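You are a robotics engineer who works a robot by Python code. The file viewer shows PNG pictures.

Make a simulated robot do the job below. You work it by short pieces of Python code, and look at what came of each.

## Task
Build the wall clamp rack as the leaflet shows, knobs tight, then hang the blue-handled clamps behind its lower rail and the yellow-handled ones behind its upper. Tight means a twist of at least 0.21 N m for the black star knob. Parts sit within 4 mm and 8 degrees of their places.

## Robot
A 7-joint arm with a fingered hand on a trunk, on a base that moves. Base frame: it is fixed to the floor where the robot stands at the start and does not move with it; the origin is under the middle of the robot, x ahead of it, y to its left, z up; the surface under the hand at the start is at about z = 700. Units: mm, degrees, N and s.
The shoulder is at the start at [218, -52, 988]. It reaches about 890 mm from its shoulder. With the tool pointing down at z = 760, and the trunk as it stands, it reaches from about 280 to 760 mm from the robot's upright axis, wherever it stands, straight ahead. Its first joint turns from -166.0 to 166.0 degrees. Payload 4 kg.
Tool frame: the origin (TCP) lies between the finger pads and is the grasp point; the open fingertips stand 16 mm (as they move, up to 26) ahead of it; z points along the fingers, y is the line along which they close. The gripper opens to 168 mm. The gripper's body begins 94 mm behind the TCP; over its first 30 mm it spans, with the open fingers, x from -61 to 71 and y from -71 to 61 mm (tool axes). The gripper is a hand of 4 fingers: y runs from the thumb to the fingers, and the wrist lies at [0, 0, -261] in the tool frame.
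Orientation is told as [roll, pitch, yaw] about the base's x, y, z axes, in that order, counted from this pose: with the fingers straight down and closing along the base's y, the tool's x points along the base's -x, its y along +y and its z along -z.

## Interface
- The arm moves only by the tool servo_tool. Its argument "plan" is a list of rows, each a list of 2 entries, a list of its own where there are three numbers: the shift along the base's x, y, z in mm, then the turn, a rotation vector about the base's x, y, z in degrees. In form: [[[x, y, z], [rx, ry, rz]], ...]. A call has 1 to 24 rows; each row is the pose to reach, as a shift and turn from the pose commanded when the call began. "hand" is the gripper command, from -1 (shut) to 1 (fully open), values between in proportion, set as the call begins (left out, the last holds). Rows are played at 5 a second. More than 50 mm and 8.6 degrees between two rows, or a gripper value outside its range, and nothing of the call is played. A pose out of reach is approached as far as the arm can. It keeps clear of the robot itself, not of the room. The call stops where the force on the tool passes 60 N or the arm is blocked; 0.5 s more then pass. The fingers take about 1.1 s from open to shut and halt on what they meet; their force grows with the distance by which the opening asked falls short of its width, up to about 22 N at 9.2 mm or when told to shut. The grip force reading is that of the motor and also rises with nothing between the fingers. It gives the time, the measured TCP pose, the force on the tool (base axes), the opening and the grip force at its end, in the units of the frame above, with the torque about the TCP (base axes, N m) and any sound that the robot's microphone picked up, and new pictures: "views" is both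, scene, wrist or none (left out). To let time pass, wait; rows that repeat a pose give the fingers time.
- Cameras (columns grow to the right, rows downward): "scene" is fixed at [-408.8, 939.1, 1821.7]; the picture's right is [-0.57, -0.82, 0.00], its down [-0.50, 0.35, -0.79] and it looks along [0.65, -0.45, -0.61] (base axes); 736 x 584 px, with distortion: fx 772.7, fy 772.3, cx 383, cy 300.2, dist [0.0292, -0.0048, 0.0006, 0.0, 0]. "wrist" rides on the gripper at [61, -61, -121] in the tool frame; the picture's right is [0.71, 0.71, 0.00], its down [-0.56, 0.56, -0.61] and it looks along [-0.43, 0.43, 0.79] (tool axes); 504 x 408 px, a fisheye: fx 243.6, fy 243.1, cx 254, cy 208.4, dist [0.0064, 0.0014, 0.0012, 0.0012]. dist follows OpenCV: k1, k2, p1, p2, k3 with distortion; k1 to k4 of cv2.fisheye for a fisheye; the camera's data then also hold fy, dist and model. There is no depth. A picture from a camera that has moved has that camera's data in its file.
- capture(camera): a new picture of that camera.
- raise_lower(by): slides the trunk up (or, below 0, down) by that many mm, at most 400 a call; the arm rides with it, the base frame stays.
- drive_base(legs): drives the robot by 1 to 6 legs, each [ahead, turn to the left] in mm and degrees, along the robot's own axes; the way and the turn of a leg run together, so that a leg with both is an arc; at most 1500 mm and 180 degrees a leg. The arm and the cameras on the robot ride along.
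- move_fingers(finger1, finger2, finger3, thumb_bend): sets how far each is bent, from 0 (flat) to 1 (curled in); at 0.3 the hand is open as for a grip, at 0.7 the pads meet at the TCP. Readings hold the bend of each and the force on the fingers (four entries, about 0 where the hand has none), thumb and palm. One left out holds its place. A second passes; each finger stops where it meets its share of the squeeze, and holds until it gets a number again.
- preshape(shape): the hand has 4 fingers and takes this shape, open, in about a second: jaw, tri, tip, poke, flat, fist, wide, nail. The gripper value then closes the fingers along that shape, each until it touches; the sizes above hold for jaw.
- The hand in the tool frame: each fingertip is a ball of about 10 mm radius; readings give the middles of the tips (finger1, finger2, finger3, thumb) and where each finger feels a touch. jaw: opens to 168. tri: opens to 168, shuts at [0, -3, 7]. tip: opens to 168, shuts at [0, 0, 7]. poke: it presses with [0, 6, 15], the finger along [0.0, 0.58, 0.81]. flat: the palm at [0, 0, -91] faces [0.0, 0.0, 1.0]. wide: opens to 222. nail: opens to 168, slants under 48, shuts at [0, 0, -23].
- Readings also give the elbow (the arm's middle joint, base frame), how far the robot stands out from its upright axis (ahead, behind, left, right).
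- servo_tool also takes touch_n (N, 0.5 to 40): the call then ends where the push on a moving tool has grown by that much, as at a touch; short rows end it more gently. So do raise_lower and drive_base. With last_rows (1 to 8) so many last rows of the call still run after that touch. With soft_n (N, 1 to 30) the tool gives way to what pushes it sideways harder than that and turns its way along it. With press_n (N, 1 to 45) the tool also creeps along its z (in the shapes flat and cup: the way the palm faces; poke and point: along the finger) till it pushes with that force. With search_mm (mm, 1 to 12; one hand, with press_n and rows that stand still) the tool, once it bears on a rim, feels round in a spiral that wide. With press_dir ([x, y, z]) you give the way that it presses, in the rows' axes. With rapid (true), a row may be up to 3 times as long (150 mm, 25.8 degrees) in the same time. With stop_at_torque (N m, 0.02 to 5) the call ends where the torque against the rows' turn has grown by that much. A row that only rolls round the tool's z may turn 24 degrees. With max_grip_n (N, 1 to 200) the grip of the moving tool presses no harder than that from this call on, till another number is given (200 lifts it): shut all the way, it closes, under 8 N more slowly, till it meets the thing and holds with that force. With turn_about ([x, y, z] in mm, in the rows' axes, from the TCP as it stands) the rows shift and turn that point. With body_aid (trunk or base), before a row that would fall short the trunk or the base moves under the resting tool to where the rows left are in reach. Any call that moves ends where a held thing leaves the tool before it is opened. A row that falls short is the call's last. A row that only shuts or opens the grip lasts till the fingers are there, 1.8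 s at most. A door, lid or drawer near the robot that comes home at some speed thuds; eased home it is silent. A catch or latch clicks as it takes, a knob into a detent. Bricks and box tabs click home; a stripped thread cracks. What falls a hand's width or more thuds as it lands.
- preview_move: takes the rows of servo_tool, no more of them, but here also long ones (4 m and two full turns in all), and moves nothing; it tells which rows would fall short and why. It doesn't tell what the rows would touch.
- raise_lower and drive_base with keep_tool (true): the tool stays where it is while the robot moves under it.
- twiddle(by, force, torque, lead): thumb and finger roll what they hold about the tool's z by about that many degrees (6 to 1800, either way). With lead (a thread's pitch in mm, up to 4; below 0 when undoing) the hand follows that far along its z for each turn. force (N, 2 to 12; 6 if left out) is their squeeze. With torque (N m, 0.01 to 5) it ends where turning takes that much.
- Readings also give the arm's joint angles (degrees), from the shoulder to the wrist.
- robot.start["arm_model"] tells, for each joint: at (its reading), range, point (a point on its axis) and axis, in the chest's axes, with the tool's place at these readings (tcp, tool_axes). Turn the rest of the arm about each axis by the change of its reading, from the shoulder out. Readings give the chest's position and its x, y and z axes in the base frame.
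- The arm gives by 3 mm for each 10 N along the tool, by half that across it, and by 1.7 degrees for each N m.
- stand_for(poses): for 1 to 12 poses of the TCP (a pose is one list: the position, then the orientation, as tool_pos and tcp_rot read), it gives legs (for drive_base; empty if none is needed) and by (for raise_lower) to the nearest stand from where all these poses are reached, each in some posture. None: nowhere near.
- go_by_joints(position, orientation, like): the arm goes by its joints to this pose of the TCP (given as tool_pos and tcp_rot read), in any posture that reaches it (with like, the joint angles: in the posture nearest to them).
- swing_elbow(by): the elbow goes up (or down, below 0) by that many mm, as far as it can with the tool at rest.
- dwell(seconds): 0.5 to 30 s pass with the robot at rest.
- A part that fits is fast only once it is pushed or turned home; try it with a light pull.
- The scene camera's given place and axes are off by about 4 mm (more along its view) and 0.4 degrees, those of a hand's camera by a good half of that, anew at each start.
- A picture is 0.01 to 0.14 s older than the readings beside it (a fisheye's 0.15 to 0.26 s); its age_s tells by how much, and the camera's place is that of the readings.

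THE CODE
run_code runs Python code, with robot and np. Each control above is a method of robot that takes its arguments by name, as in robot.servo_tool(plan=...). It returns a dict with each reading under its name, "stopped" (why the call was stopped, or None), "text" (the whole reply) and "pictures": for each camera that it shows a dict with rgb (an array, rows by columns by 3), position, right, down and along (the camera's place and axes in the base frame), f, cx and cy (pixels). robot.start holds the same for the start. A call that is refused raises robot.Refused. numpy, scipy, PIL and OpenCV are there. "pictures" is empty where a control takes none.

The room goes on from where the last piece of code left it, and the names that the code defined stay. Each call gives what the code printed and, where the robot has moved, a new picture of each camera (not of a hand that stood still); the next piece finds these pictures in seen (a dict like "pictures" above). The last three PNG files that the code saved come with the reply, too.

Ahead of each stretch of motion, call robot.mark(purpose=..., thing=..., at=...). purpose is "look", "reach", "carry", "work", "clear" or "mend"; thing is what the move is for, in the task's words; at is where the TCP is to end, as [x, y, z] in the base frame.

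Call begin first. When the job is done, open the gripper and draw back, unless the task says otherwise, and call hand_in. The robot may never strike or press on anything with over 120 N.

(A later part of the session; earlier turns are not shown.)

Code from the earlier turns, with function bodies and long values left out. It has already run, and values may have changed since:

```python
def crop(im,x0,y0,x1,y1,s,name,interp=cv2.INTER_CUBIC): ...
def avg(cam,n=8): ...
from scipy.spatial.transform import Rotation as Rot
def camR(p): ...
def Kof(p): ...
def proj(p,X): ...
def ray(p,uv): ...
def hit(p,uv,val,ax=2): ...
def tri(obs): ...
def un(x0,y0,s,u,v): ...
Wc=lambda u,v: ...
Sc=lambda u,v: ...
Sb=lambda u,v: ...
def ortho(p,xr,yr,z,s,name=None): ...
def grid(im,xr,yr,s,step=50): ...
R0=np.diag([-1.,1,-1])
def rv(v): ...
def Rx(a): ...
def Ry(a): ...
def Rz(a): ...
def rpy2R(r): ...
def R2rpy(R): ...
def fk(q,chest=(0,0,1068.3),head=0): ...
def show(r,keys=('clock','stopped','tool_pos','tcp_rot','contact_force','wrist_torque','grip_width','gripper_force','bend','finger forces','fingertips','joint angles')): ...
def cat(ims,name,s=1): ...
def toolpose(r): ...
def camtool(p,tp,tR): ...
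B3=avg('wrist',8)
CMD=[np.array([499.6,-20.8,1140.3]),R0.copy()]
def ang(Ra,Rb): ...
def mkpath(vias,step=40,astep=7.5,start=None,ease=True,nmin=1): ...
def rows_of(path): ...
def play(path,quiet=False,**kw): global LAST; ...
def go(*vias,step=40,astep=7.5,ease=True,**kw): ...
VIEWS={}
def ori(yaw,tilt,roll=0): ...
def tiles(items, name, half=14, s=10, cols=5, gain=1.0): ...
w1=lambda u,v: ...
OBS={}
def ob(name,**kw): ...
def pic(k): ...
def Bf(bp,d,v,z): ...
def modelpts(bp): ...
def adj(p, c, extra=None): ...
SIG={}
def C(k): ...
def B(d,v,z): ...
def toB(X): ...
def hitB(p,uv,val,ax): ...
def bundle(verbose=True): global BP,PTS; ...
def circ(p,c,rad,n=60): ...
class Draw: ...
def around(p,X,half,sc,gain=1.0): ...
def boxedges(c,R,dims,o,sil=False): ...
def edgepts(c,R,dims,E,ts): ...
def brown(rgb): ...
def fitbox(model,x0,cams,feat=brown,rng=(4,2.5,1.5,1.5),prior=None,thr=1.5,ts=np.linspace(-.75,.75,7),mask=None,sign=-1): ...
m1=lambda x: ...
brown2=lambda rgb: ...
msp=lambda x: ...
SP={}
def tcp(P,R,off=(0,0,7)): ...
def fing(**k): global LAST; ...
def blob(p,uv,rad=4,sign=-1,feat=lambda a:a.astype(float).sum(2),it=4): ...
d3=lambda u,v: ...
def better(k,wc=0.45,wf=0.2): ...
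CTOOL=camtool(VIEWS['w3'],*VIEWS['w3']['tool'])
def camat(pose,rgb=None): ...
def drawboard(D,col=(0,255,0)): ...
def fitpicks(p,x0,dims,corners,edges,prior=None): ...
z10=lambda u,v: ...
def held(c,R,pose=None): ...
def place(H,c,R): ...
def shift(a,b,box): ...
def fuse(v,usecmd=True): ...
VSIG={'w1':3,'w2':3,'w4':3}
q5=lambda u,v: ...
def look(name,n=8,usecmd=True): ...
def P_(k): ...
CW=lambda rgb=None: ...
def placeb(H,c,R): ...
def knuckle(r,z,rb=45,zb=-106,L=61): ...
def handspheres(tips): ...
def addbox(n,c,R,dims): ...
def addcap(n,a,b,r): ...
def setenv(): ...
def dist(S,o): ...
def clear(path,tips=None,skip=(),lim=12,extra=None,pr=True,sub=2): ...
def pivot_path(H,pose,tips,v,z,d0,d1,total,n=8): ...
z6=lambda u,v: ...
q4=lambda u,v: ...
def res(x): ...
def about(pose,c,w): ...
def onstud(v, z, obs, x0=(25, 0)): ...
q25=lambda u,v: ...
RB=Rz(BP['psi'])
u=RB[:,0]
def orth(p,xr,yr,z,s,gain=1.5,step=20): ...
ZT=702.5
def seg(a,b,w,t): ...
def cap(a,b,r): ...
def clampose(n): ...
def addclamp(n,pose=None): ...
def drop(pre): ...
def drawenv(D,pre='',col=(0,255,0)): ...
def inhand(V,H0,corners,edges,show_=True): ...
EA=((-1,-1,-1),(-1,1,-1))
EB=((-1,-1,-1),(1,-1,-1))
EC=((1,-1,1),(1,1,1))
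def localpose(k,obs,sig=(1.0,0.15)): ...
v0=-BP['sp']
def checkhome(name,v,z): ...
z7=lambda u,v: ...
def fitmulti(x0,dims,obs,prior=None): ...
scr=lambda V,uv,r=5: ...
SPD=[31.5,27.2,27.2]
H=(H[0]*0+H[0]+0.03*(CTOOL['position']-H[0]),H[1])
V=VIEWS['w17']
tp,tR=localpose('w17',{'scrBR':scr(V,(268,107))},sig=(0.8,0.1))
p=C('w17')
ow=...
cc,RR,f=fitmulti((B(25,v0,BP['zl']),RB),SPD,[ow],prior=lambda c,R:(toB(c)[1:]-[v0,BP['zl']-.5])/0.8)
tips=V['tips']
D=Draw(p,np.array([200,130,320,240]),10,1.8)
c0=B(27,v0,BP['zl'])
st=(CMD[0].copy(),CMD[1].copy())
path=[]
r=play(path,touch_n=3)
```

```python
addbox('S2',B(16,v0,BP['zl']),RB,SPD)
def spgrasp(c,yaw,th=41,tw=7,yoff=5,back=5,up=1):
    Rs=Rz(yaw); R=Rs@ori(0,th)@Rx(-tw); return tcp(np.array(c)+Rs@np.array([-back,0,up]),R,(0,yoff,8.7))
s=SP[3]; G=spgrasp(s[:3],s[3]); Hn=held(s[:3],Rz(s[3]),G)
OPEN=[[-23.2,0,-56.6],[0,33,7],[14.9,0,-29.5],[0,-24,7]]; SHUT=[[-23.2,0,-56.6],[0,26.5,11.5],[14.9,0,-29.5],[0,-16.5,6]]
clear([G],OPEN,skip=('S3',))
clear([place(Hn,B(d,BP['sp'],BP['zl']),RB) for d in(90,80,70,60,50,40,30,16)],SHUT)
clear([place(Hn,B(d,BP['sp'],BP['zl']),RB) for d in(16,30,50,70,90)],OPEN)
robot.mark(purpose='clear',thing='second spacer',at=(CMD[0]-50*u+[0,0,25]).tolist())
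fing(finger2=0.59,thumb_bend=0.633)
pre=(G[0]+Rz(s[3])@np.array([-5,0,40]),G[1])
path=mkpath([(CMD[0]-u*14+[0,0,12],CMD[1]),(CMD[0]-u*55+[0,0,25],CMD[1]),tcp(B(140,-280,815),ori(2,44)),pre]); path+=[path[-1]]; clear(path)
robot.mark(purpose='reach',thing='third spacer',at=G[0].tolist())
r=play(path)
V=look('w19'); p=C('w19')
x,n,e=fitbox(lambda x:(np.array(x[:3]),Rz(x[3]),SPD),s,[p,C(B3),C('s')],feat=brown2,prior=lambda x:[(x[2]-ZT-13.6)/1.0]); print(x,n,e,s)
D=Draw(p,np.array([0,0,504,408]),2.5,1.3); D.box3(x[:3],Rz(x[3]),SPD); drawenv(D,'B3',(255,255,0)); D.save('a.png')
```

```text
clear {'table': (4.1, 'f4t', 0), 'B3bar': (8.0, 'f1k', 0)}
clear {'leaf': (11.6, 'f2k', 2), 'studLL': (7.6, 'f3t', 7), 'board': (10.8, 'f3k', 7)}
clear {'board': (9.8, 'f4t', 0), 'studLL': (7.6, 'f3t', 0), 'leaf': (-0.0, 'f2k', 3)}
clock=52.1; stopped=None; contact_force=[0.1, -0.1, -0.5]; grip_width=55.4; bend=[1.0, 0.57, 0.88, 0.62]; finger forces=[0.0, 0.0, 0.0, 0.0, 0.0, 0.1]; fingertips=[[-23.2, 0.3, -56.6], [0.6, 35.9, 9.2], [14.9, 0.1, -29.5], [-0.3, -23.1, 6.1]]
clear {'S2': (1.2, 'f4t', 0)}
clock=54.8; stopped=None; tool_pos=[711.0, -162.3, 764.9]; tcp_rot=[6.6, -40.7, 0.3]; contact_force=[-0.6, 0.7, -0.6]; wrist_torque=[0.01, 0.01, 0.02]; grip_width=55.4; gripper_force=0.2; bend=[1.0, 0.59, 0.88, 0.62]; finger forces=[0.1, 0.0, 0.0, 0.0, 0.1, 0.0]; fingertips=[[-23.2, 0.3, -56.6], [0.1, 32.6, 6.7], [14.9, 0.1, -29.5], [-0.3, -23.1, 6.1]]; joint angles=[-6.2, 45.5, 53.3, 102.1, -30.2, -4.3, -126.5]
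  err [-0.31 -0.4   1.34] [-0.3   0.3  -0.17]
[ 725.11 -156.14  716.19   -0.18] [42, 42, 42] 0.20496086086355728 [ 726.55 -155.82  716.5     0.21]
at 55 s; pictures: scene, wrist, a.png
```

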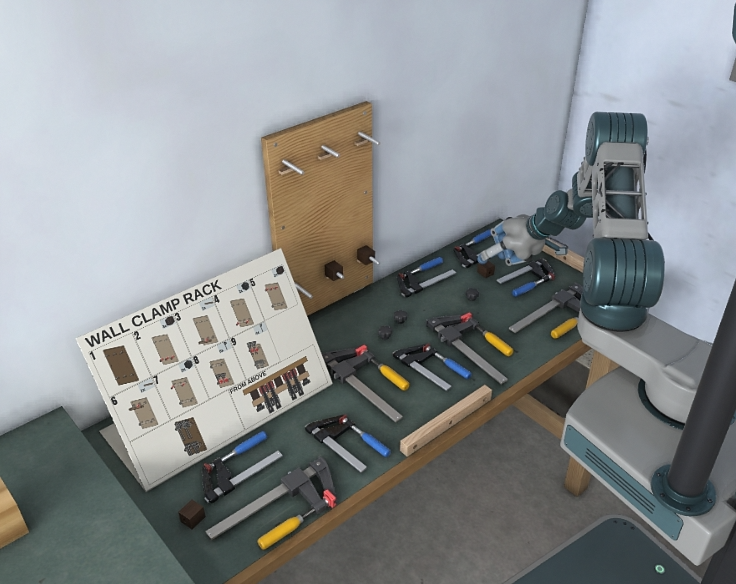

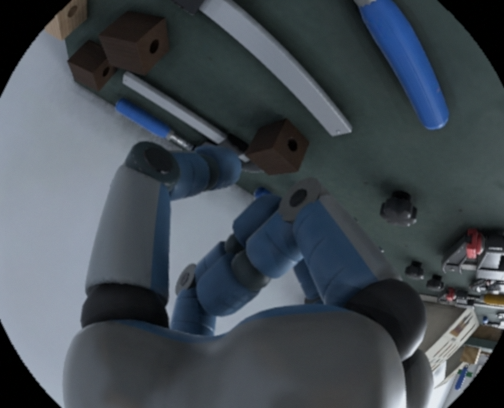

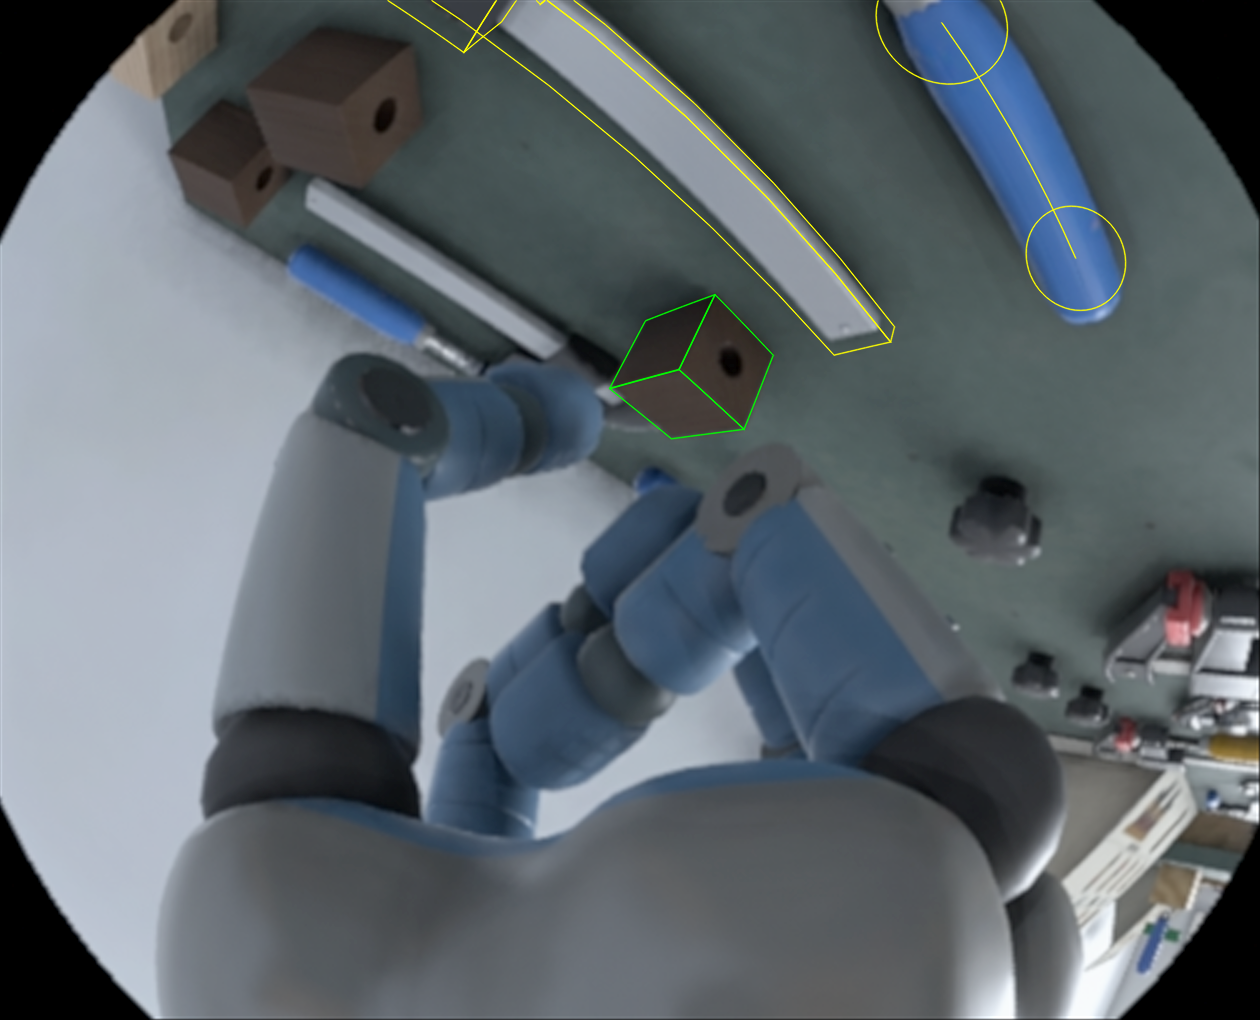

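```python
SP[3]=x; G=spgrasp(x[:3],x[3],up=0.5)
r=go(G,step=25)
r=fing(finger2=0.7,thumb_bend=0.668); print(r.get('touch'))
V=look('w20'); H=held(x[:3],Rz(x[3]),V['pose']); drop('S3'); print(H[0])
v0=BP['sp']
end=place(H,B(85,v0,BP['zl']),RB)
robot.mark(purpose='carry',thing='third spacer to the lower left stud',at=end[0].tolist())
path=mkpath([(CMD[0]+[0,3,40],CMD[1]),place(H,B(125,-120,815),RB),place(H,B(98,40,BP['zl']),RB),end]); path=[(CMD[0]+[0,0,3],CMD[1])]+path+[path[-1]]; clear(path[2:],SHUT)
assert min(r['finger forces'][1],r['finger forces'][4])>1
r=play(path); print(r.get('touch'))
V=look('w21'); D=Draw(CW(V['rgb']),np.array([200,130,320,240]),10,1.8); D.box3(*H,SPD); D.save('a.png')
D2=Draw(C('w21'),np.array([0,0,504,408]),2.5,1.2); drawboard(D2); drawenv(D2,'leaf',(255,0,255)); D2.save('b.png')
```

```text
clock=55.9; stopped=None; tool_pos=[714.7, -163.7, 723.9]; tcp_rot=[6.7, -40.7, -0.4]; contact_force=[-0.1, 0.7, 0.1]; wrist_torque=[0.02, -0.04, 0.02]; grip_width=55.4; gripper_force=0.1; bend=[1.0, 0.59, 0.88, 0.62]; finger forces=[0.1, 0.0, 0.0, 0.0, 0.0, 0.1]; fingertips=[[-23.2, 0.3, -56.6], [0.1, 32.6, 6.7], [14.9, 0.1, -29.5], [-0.3, -23.1, 6.1]]; joint angles=[-5.2, 43.8, 61.0, 97.9, -29.8, -7.8, -127.2]
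  err [-0.13 -1.56  1.15] [-0.23  0.3  -0.42]
clock=57.2; stopped=None; contact_force=[0.9, -0.1, 1.4]; grip_width=53.1; bend=[1.0, 0.61, 0.88, 0.65]; finger forces=[0.0, 2.7, 0.0, 0.0, 2.8, 0.1]; fingertips=[[-23.2, 0.3, -56.6], [0.1, 25.6, 10.1], [14.9, 0.1, -29.5], [-0.2, -18.4, 6.0]]
[None, [-0.6, 18.0, 10.6], None, [-0.6, -10.6, 7.3]]
[-3.03  5.54 12.42]
clear {}
clock=61.1; stopped=None; tool_pos=[714.3, 312.1, 830.5]; tcp_rot=[6.7, -40.5, 6.3]; contact_force=[-0.3, -0.4, -0.7]; wrist_torque=[-0.03, 0.02, 0.0]; grip_width=53.3; gripper_force=2.5; bend=[1.0, 0.61, 0.88, 0.65]; finger forces=[0.0, 2.8, 0.0, 0.0, 2.7, 0.0]; fingertips=[[-23.2, 0.3, -56.6], [-0.2, 25.2, 11.4], [14.9, 0.1, -29.5], [-0.2, -16.9, 6.0]]; joint angles=[-48.7, 28.2, 43.0, 100.2, 2.5, -4.1, -79.1]
  err [-1.4   0.2   1.87] [-0.11  0.25 -0.11]
[None, [-0.2, 18.1, 10.9], None, [-0.2, -10.1, 6.9]]
at 61 s; pictures: scene, wrist, a.png, b.png
```

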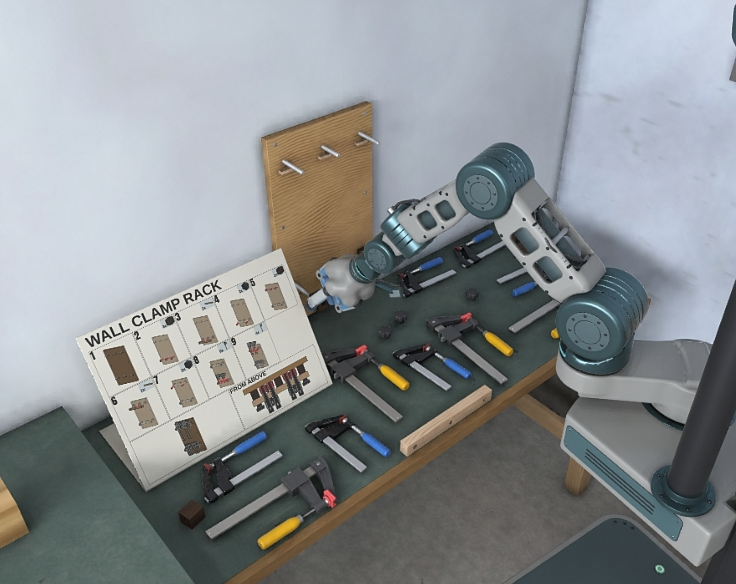

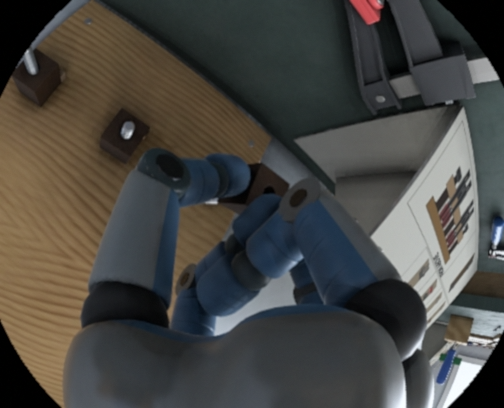

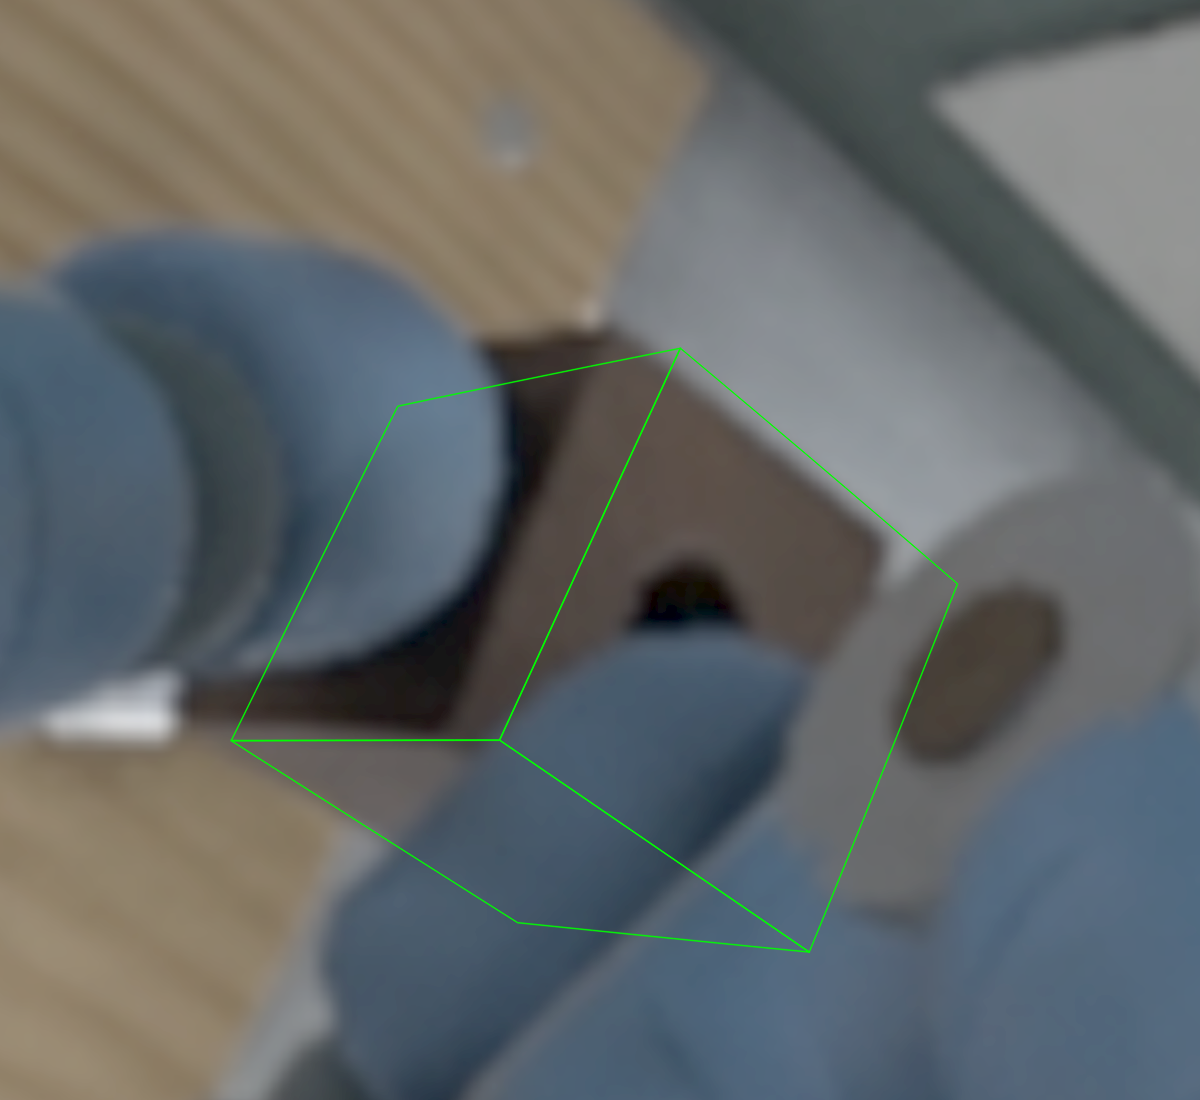

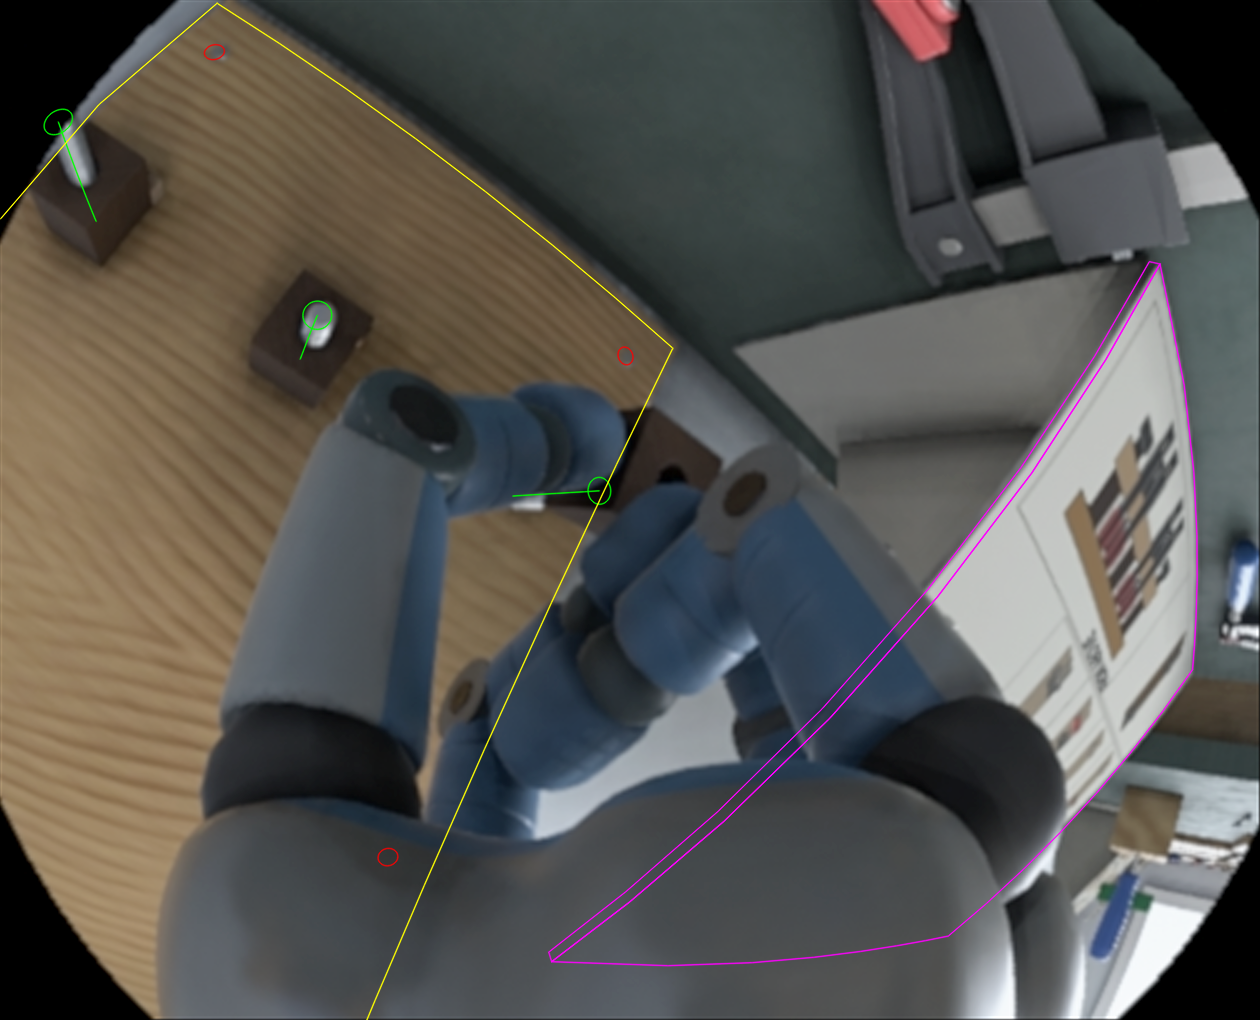

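```python
ob('tLM',w21=q25(318,314)); ob('scrBL',w21=z10(509,133)); ob('scrBR',w21=scr(V,q25(219,52))); ob('rivL',w21=q25(950,246)); ob('leafBR',w21=q25(1160,263)); SIG['tLM']=0.5
ob('scrBR',w13=(591/2.5,319/2.5)); ob('rivL',w13=(1108/2.5,566/2.5))
for k,uv in(('w15',(256,110)),('w16',(240,114)),('w17',(268,107))): ob('scrBR',**{k:scr(VIEWS[k],uv)}); VSIG[k]=1.5
VSIG['w21']=1.5; VSIG['w13']=2
bundle(); setenv(); RB=Rz(BP['psi']); u=RB[:,0]
tiles([(n,V,OBS[n]['w21']) for n in OBS if 'w21' in OBS[n]],'b.png',half=12,s=10,cols=6,gain=1.2)
H=inhand(V,H,{(-1,-1,-1):(612,328),(-1,-1,1):(438,728),(1,-1,1):(175,715),(-1,1,-1):(890,545)},[(EB,(490,343)),(EC,(335,828))])
tp,tR=P_('w21'); print('real-cmd',tp-CMD[0]); c=tp+tR@H[0]; print(toB(c)-[0,BP['sp'],BP['zl']],np.degrees(Rot.from_matrix(RB.T@tR@H[1]).as_rotvec()))
```

```text
scene [ 2.15  1.84  1.39  0.11 -0.09  0.21] wrist [ 0.05 -0.07  1.13 -0.16  0.04 -0.16] sd [1.21 1.01 1.22 0.09 0.08 0.07]
{'x': '819.9±0.7', 'y': '235.5±1.6', 'psi': '6.5±0.2', 'zl': '821.5±0.9', 'zu': '1116.1±1.2', 'sp': '94.7±0.4', 'lo': '62.2±0.4', 'lm': '50.6±0.9', 'sv': '110.0±0.3', 'z1': '741.2±0.9', 'z2': '971.2±0.8', 'z3': '1156.0±1.2', 'zt': '703.1±1.5'}
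w0 [ 0.03  0.03  0.01  0.01 -0.01  0.  ] rms 0.51 {'corner': [0.0, 0.9], 'scrBL': [0.2, 1.4], 'tLR': [0.3, -1.0], 'tLL': [-0.0, -1.0], 'bLM': [-1.2, 0.0], 'bLL': [-0.9, -0.1]}
w1 [-0.62 -0.24 -0.39  0.02  0.17 -0.1 ] rms 0.25 {'leafBR': [0.2, -0.9]}
w13 [-1.09 -0.92 -0.37 -0.09  0.07  0.06] rms 0.25 {}
w15 [ 0.05  0.03  0.08  0.   -0.01  0.  ] rms 0.03 {}
w16 [-0.06  0.67  0.3   0.04 -0.02  0.04] rms 0.20 {}
w17 [-0.09  0.02 -0.09 -0.    0.01  0.  ] rms 0.03 {}
w2 [-0.16 -0.32 -0.43  0.04  0.01 -0.04] rms 0.24 {}
w21 [ 0.19 -0.16  0.27 -0.07 -0.03 -0.08] rms 0.48 {'scrBL': [-0.1, -1.1]}
w3 [ 0.16 -0.01 -0.09  0.    0.    0.  ] rms 0.10 {}
w3b [-0.16 -0.01 -0.09 -0.    0.01  0.  ] rms 0.05 {}
w4 [ 0.03 -1.46 -0.68 -0.01  0.19 -0.16] rms 0.39 {'boardBR': [1.2, -0.2]}
w5b [ 0.36 -0.08  0.23 -0.    0.   -0.01] rms 0.45 {'boardBR': [-1.1, 0.2]}
w7 [-0.08  0.38 -0.49  0.03 -0.21  0.06] rms 0.48 {'scrML': [-0.2, 0.9], 'scrBL': [-0.9, 0.3]}
w9 [-0.05  0.18  0.05  0.01  0.01  0.01] rms 0.13 {}
s None rms 0.28 {'bLR': [-0.8, -0.5], 'bLM': [-0.8, -0.4]}
{'rivC': [630.0, 78.0, 719.1], 'rivR': [542.0, -280.3, 720.6], 'corner': [896.0, -355.7, 703.9], 'leafBR': [599.0, 365.4, 707.5], 'barB1b': [772.8, -89.8, 712.3], 'boardBR': [833.6, 106.2, 717.8], 'leafBL': [553.1, 779.8, 705.3], 'st1': [614.4, -39.7, 703.7], 'st2': [692.8, 57.4, 702.1], 'st3': [688.6, -83.9, 703.8], 'rivL': [664.6, 341.1, 718.4]}
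in hand [-5.06  1.94 14.41] turn [-2.49  0.03 -2.14] res [-0.39 -0.3   0.64 -0.71 -1.03  1.24 -0.35  0.94  1.39  2.59 -1.71] sd [0.34 0.31 0.64 0.61 0.5  0.45]
real-cmd [-0.33  0.11  0.81]
[82.18 -3.25  0.57] [-2.6  0.2 -2.3]
at 61 s; pictures: b.png, a.png
```

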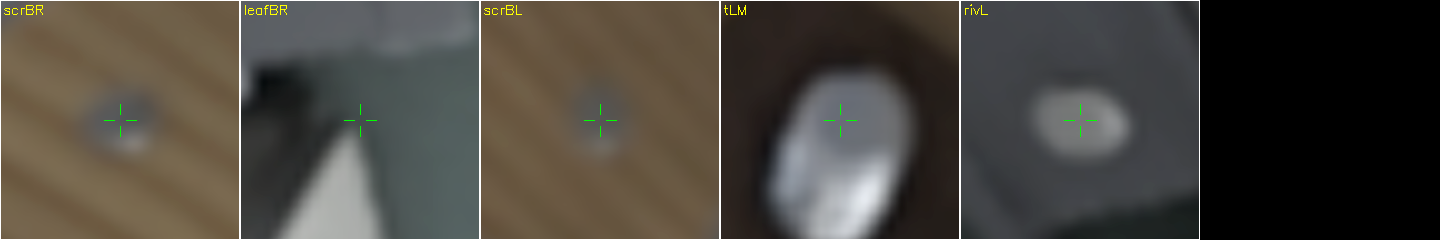

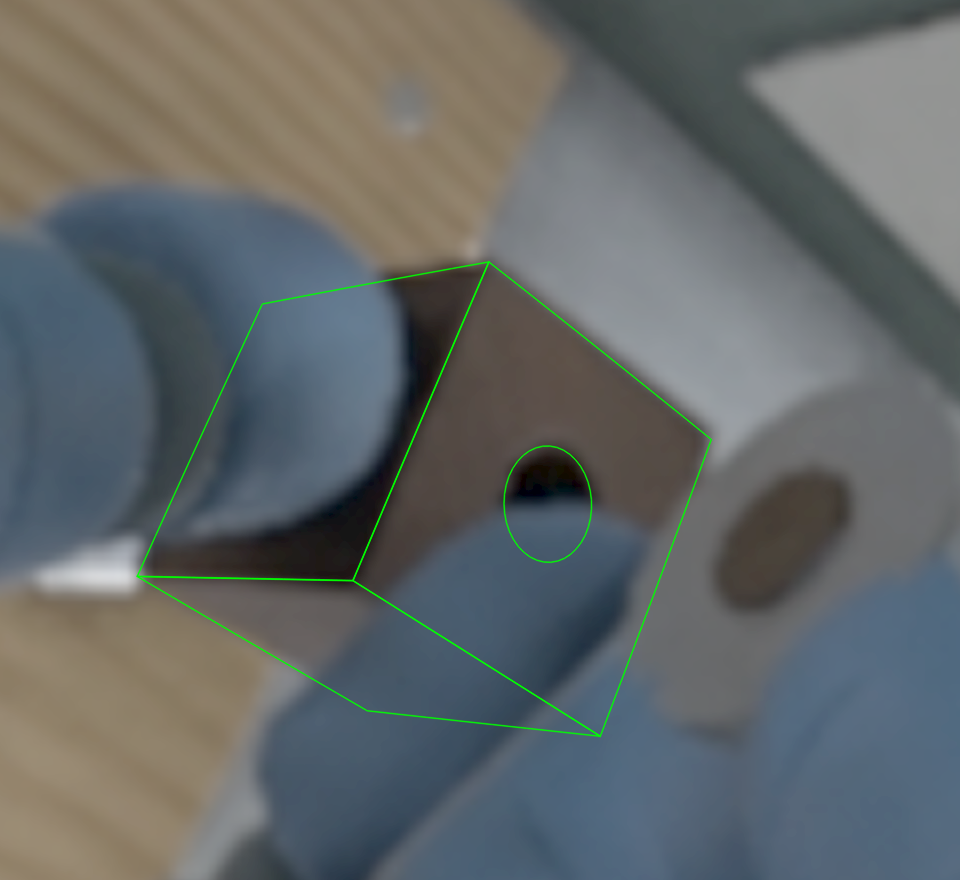

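```python
def insert_spacer(H,v0,z0,dtip,d_now):
    path=[placeb(H,B(d_now,v0,z0),RB)]*2
    path[0]=((path[0][0]+CMD[0])/2,path[0][1])
    d=dtip+16+2
    ds=[d-1,d-4,d-8]+list(np.arange(d-13,27,-5.))+[26,23,20,18,16,14.5,13]
    for d in ds:
        t=np.clip((dtip-8-d)/(dtip-8-28),0,1); c=B(d,v0,z0+0.9*t)
        path.append(about(placeb(H,c,RB),c+[0,0,0],-7*t*RB[:,1]))
    return path
BIAS=(tp-CMD[0])*0.7; v0=BP['sp']
path=insert_spacer(H,v0,BP['zl']-0.2,BP['lo'],82); clear(path[:-2]); print(len(path))
robot.mark(purpose='carry',thing='third spacer onto the lower left stud',at=path[-3][0].tolist())
r=play(path,touch_n=3); print(r.get('touch'))
checkhome('w22',v0,BP['zl'])
```

```text
clear {'studLL': (3.4, 'f3t', 18)}
21
clock=65.7; stopped=None; tool_pos=[782.4, 323.1, 828.1]; tcp_rot=[10.0, -47.5, 6.3]; contact_force=[-2.2, -0.3, 0.3]; wrist_torque=[-0.01, 0.03, 0.01]; grip_width=52.3; gripper_force=3.2; bend=[1.0, 0.6, 0.88, 0.65]; finger forces=[0.0, 3.5, 0.1, 0.0, 2.9, 0.0]; fingertips=[[-23.2, 0.3, -56.6], [-0.2, 25.2, 11.4], [14.9, 0.1, -29.5], [-0.6, -15.6, 5.6]]; joint angles=[-43.1, 24.6, 52.7, 87.3, -1.1, -8.3, -82.0]
  err [-1.09  1.    0.91] [-0.11  0.28 -0.14]
[None, [0.6, 18.5, 11.1], None, [-0.4, -8.6, 7.0]]
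spacer by hand [13.35  0.09  0.19]
at 66 s; pictures: scene, wrist, a.png
```

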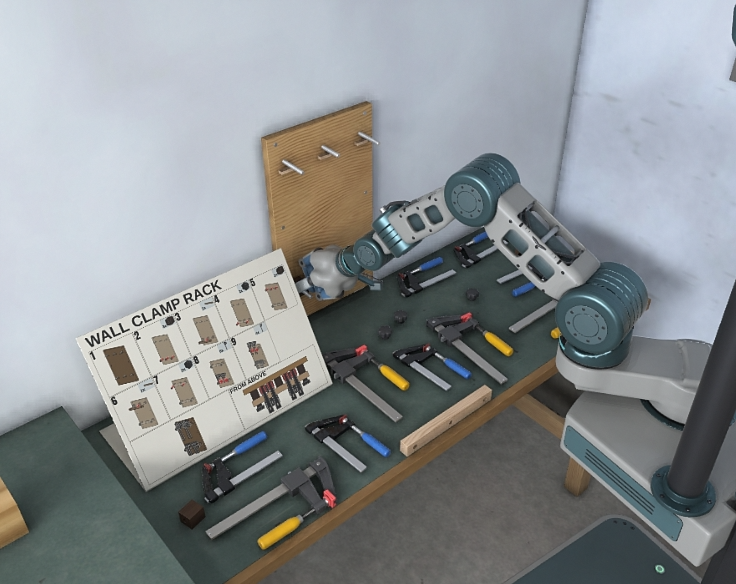

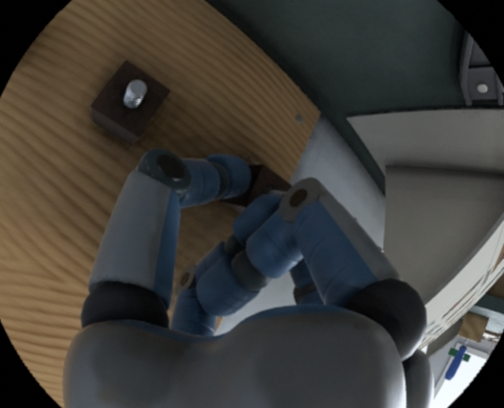

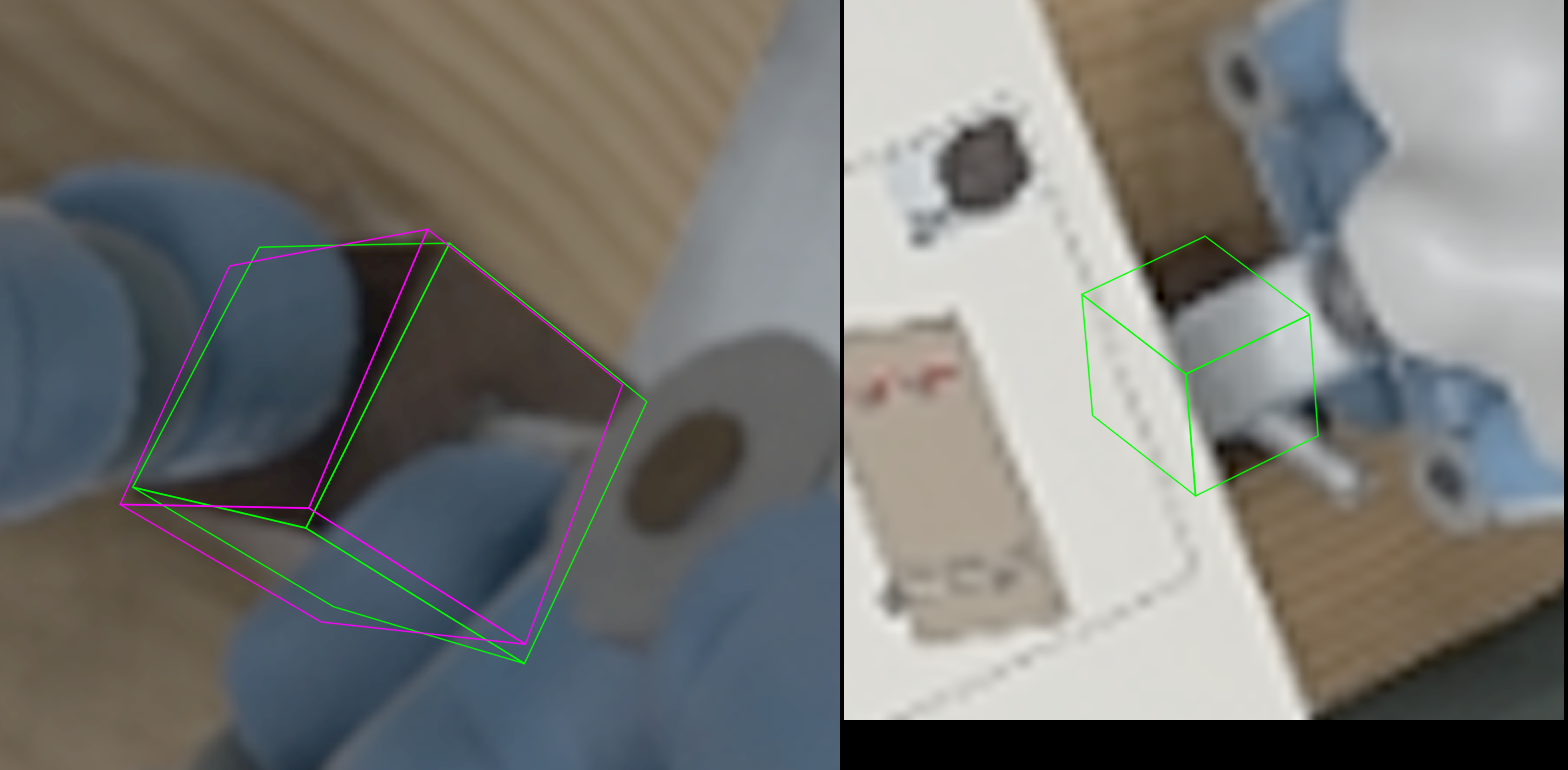

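```python
addbox('S3',B(16,v0,BP['zl']),RB,SPD)
vv=RB[:,1]; Z=np.array([0,0,1.])
robot.mark(purpose='clear',thing='third spacer',at=(CMD[0]-80*u+40*Z).tolist())
fing(finger2=0.605,thumb_bend=0.63)
# rail grasp: fingers diagonal, camera on the robot's side
def railori(yaw,tilt): return Rz(yaw)@Ry(-tilt)@R0@Rz(45)
Rr=railori(6.5,12); print('cam dir',Rr@np.array([61,-61,0]))
free=(np.array([540,215,880.]),railori(6.5,24)@Rz(-15))
path=mkpath([(CMD[0]-u*14+12*Z,CMD[1]),(CMD[0]-u*40+34*Z-14*vv,CMD[1]),(CMD[0]-u*95+50*Z-50*vv,CMD[1]),free]); c=clear(path)
assert c.get('leaf',(9,))[0]>3
r=play(path)
robot.mark(purpose='reach',thing='lower rail',at=[390,189,725])
LAST=robot.preshape(shape='jaw'); show(LAST)
V=look('w23'); p=C('w23')
D=Draw(p,np.array([0,0,504,408]),2.5,1.3); drawenv(D,'RA'); drawboard(D); D.save('a.png')
```

```text
clock=66.9; stopped=None; contact_force=[-1.2, 0.2, 0.4]; grip_width=56.2; bend=[1.0, 0.59, 0.88, 0.63]; finger forces=[0.0, 0.1, 0.0, 0.0, 0.0, 0.0]; fingertips=[[-23.2, 0.3, -56.6], [0.3, 32.3, 8.6], [14.9, 0.1, -29.5], [-0.2, -23.9, 7.1]]
cam dir [-83.84  -9.55 -17.94]
clear {'leaf': (11.4, 'f2p', 0), 'S3': (3.3, 'f4t', 0)}
clock=69.4; stopped=None; tool_pos=[539.9, 215.1, 881.4]; tcp_rot=[12.4, -20.3, -25.6]; contact_force=[-0.2, 0.5, -0.3]; wrist_torque=[0.0, 0.0, -0.01]; grip_width=56.3; gripper_force=0.0; bend=[1.0, 0.6, 0.88, 0.63]; finger forces=[0.0, 0.1, 0.0, 0.0, 0.0, 0.0]; fingertips=[[-23.2, 0.3, -56.6], [0.1, 30.5, 7.5], [14.9, 0.1, -29.5], [-0.2, -23.9, 7.1]]; joint angles=[-57.6, 44.6, 10.8, 129.9, 2.6, 15.6, -54.9]
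  err [-0.1  0.1  1.4] [0.01 0.35 0.14]
clock=70.3; stopped=None; tool_pos=[539.8, 214.6, 881.1]; tcp_rot=[12.4, -20.2, -25.5]; contact_force=[0.1, -0.6, 0.3]; wrist_torque=[-0.02, 0.0, 0.0]; grip_width=167.5; gripper_force=0.0; bend=[0.34, 0.31, 0.33, 0.3]; finger forces=[0.0, 0.1, 0.0, 0.1, 0.1, 0.1]; fingertips=[[86.1, 0.1, 10.2], [0.3, 92.2, 7.3], [-88.2, 0.0, 8.9], [0.0, -91.4, 6.7]]; joint angles=[-57.5, 44.6, 10.8, 129.9, 2.6, 15.7, -55.0]
at 70 s; pictures: scene, wrist, a.png
```

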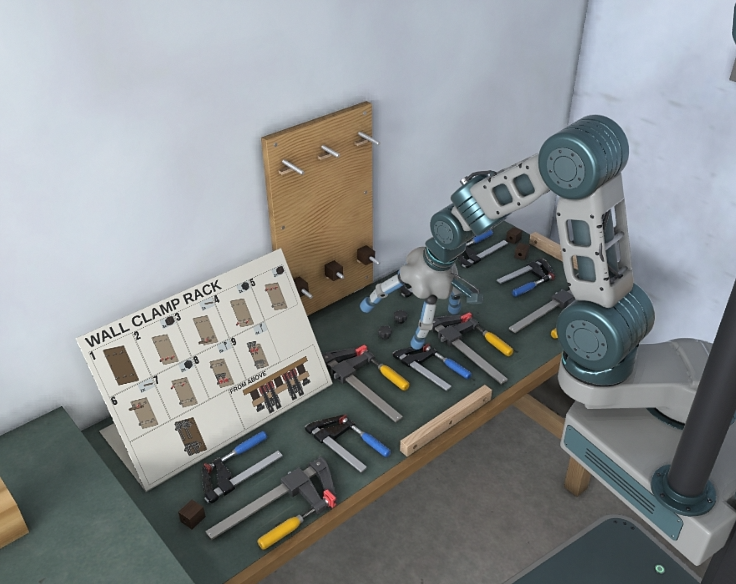

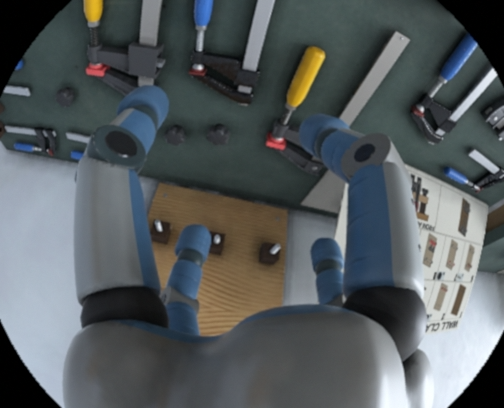

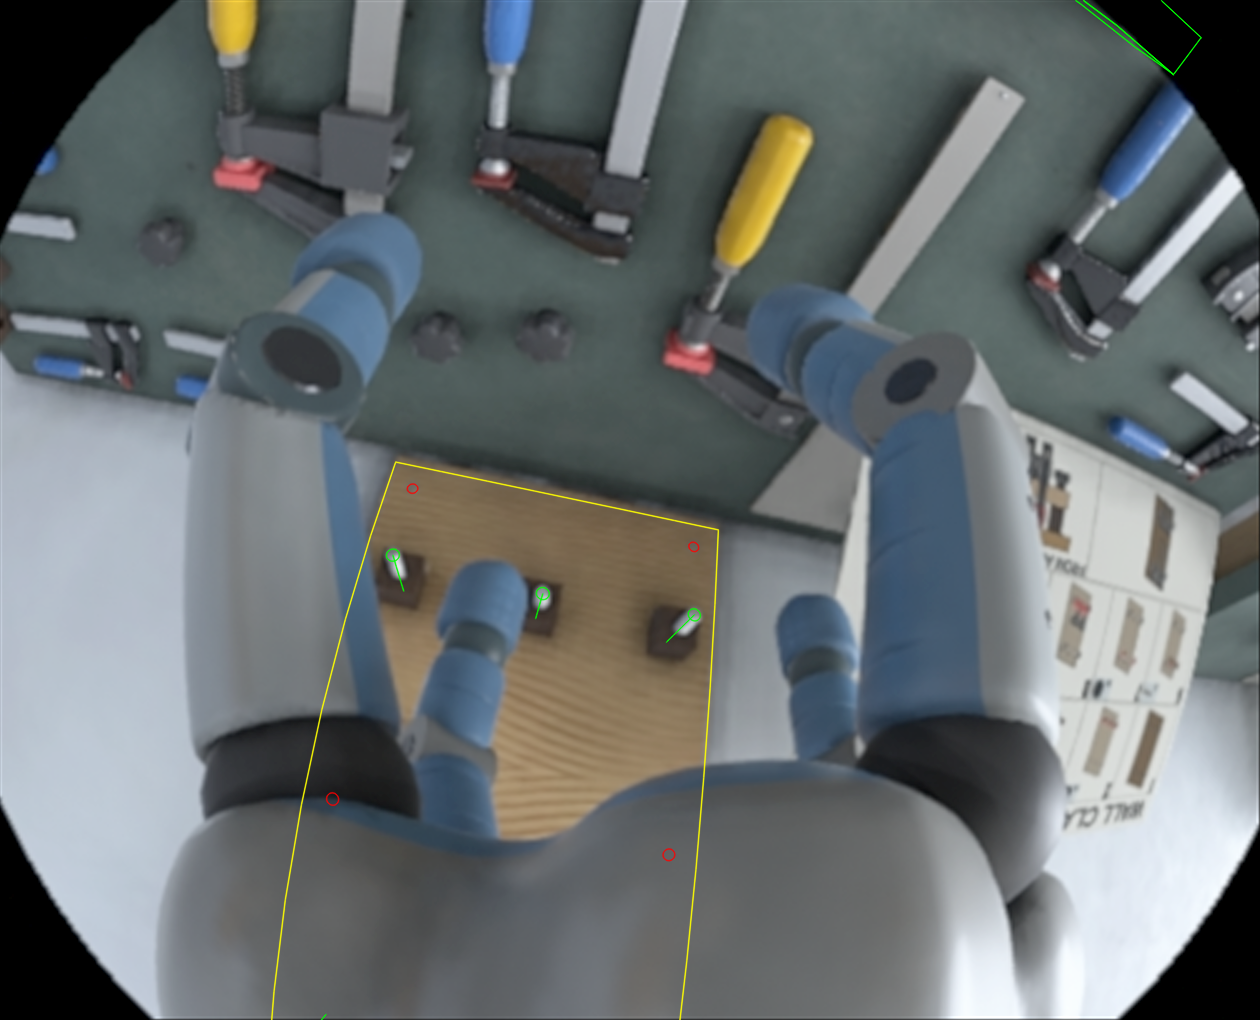

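```python
wood=lambda rgb:(rgb[...,0].astype(float)-rgb[...,2]*0.5-rgb[...,1]*0.0)
mr=lambda x:(np.array(x[:3]),Rz(x[3]),[x[4],x[5],x[6]])
S=avg('scene',5)
xr_,n,e=fitbox(mr,[385,236,ZT+14,6.5,20,234,28],[C(S)],feat=lambda a:a[...,0].astype(float),ts=np.linspace(-.85,.85,13),prior=lambda x:[(x[2]-x[6]/2-ZT)/.3,(x[4]-20)/1.]); print(xr_,n,e)
c=np.array(xr_[:3]); Gc=c+Rz(xr_[3])@np.array([0,-47.3,2])
pre=tcp(Gc+[-8,0,62],railori(xr_[3],12.5))
path=mkpath([pre]); path+=[path[-1]]
r=play(path,hand=-0.3)
V=look('w24'); p=C('w24')
D=Draw(p,np.array([0,0,504,300]),3,1.1); D.box3(*mr(xr_)); D.save('a.png')
D=around(C(S),c,60,10,1.0); D.box3(*mr(xr_)); D.save('b.png')
```

```text
[380.66 236.79 716.18   6.46  19.68 229.72  27.36] [78] 0.09556519541697173
clock=72.2; stopped=None; tool_pos=[376.4, 188.4, 788.1]; tcp_rot=[8.9, -8.8, -39.3]; contact_force=[0.5, 0.2, -0.3]; wrist_torque=[-0.05, 0.02, 0.01]; grip_width=59.2; gripper_force=0.0; bend=[0.55, 0.55, 0.56, 0.56]; finger forces=[0.1, 0.0, 0.0, 0.0, 0.0, 0.1]; fingertips=[[39.1, -0.3, 6.3], [-0.1, 40.3, 7.2], [-39.5, 0.2, 6.8], [0.3, -39.2, 6.3]]; joint angles=[-87.8, 84.6, 21.3, 139.8, -0.8, 6.5, -48.0]
  err [-0.08 -1.22  1.09] [-0.    0.01 -0.08]
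at 72 s; pictures: scene, wrist, a.png, b.png
```

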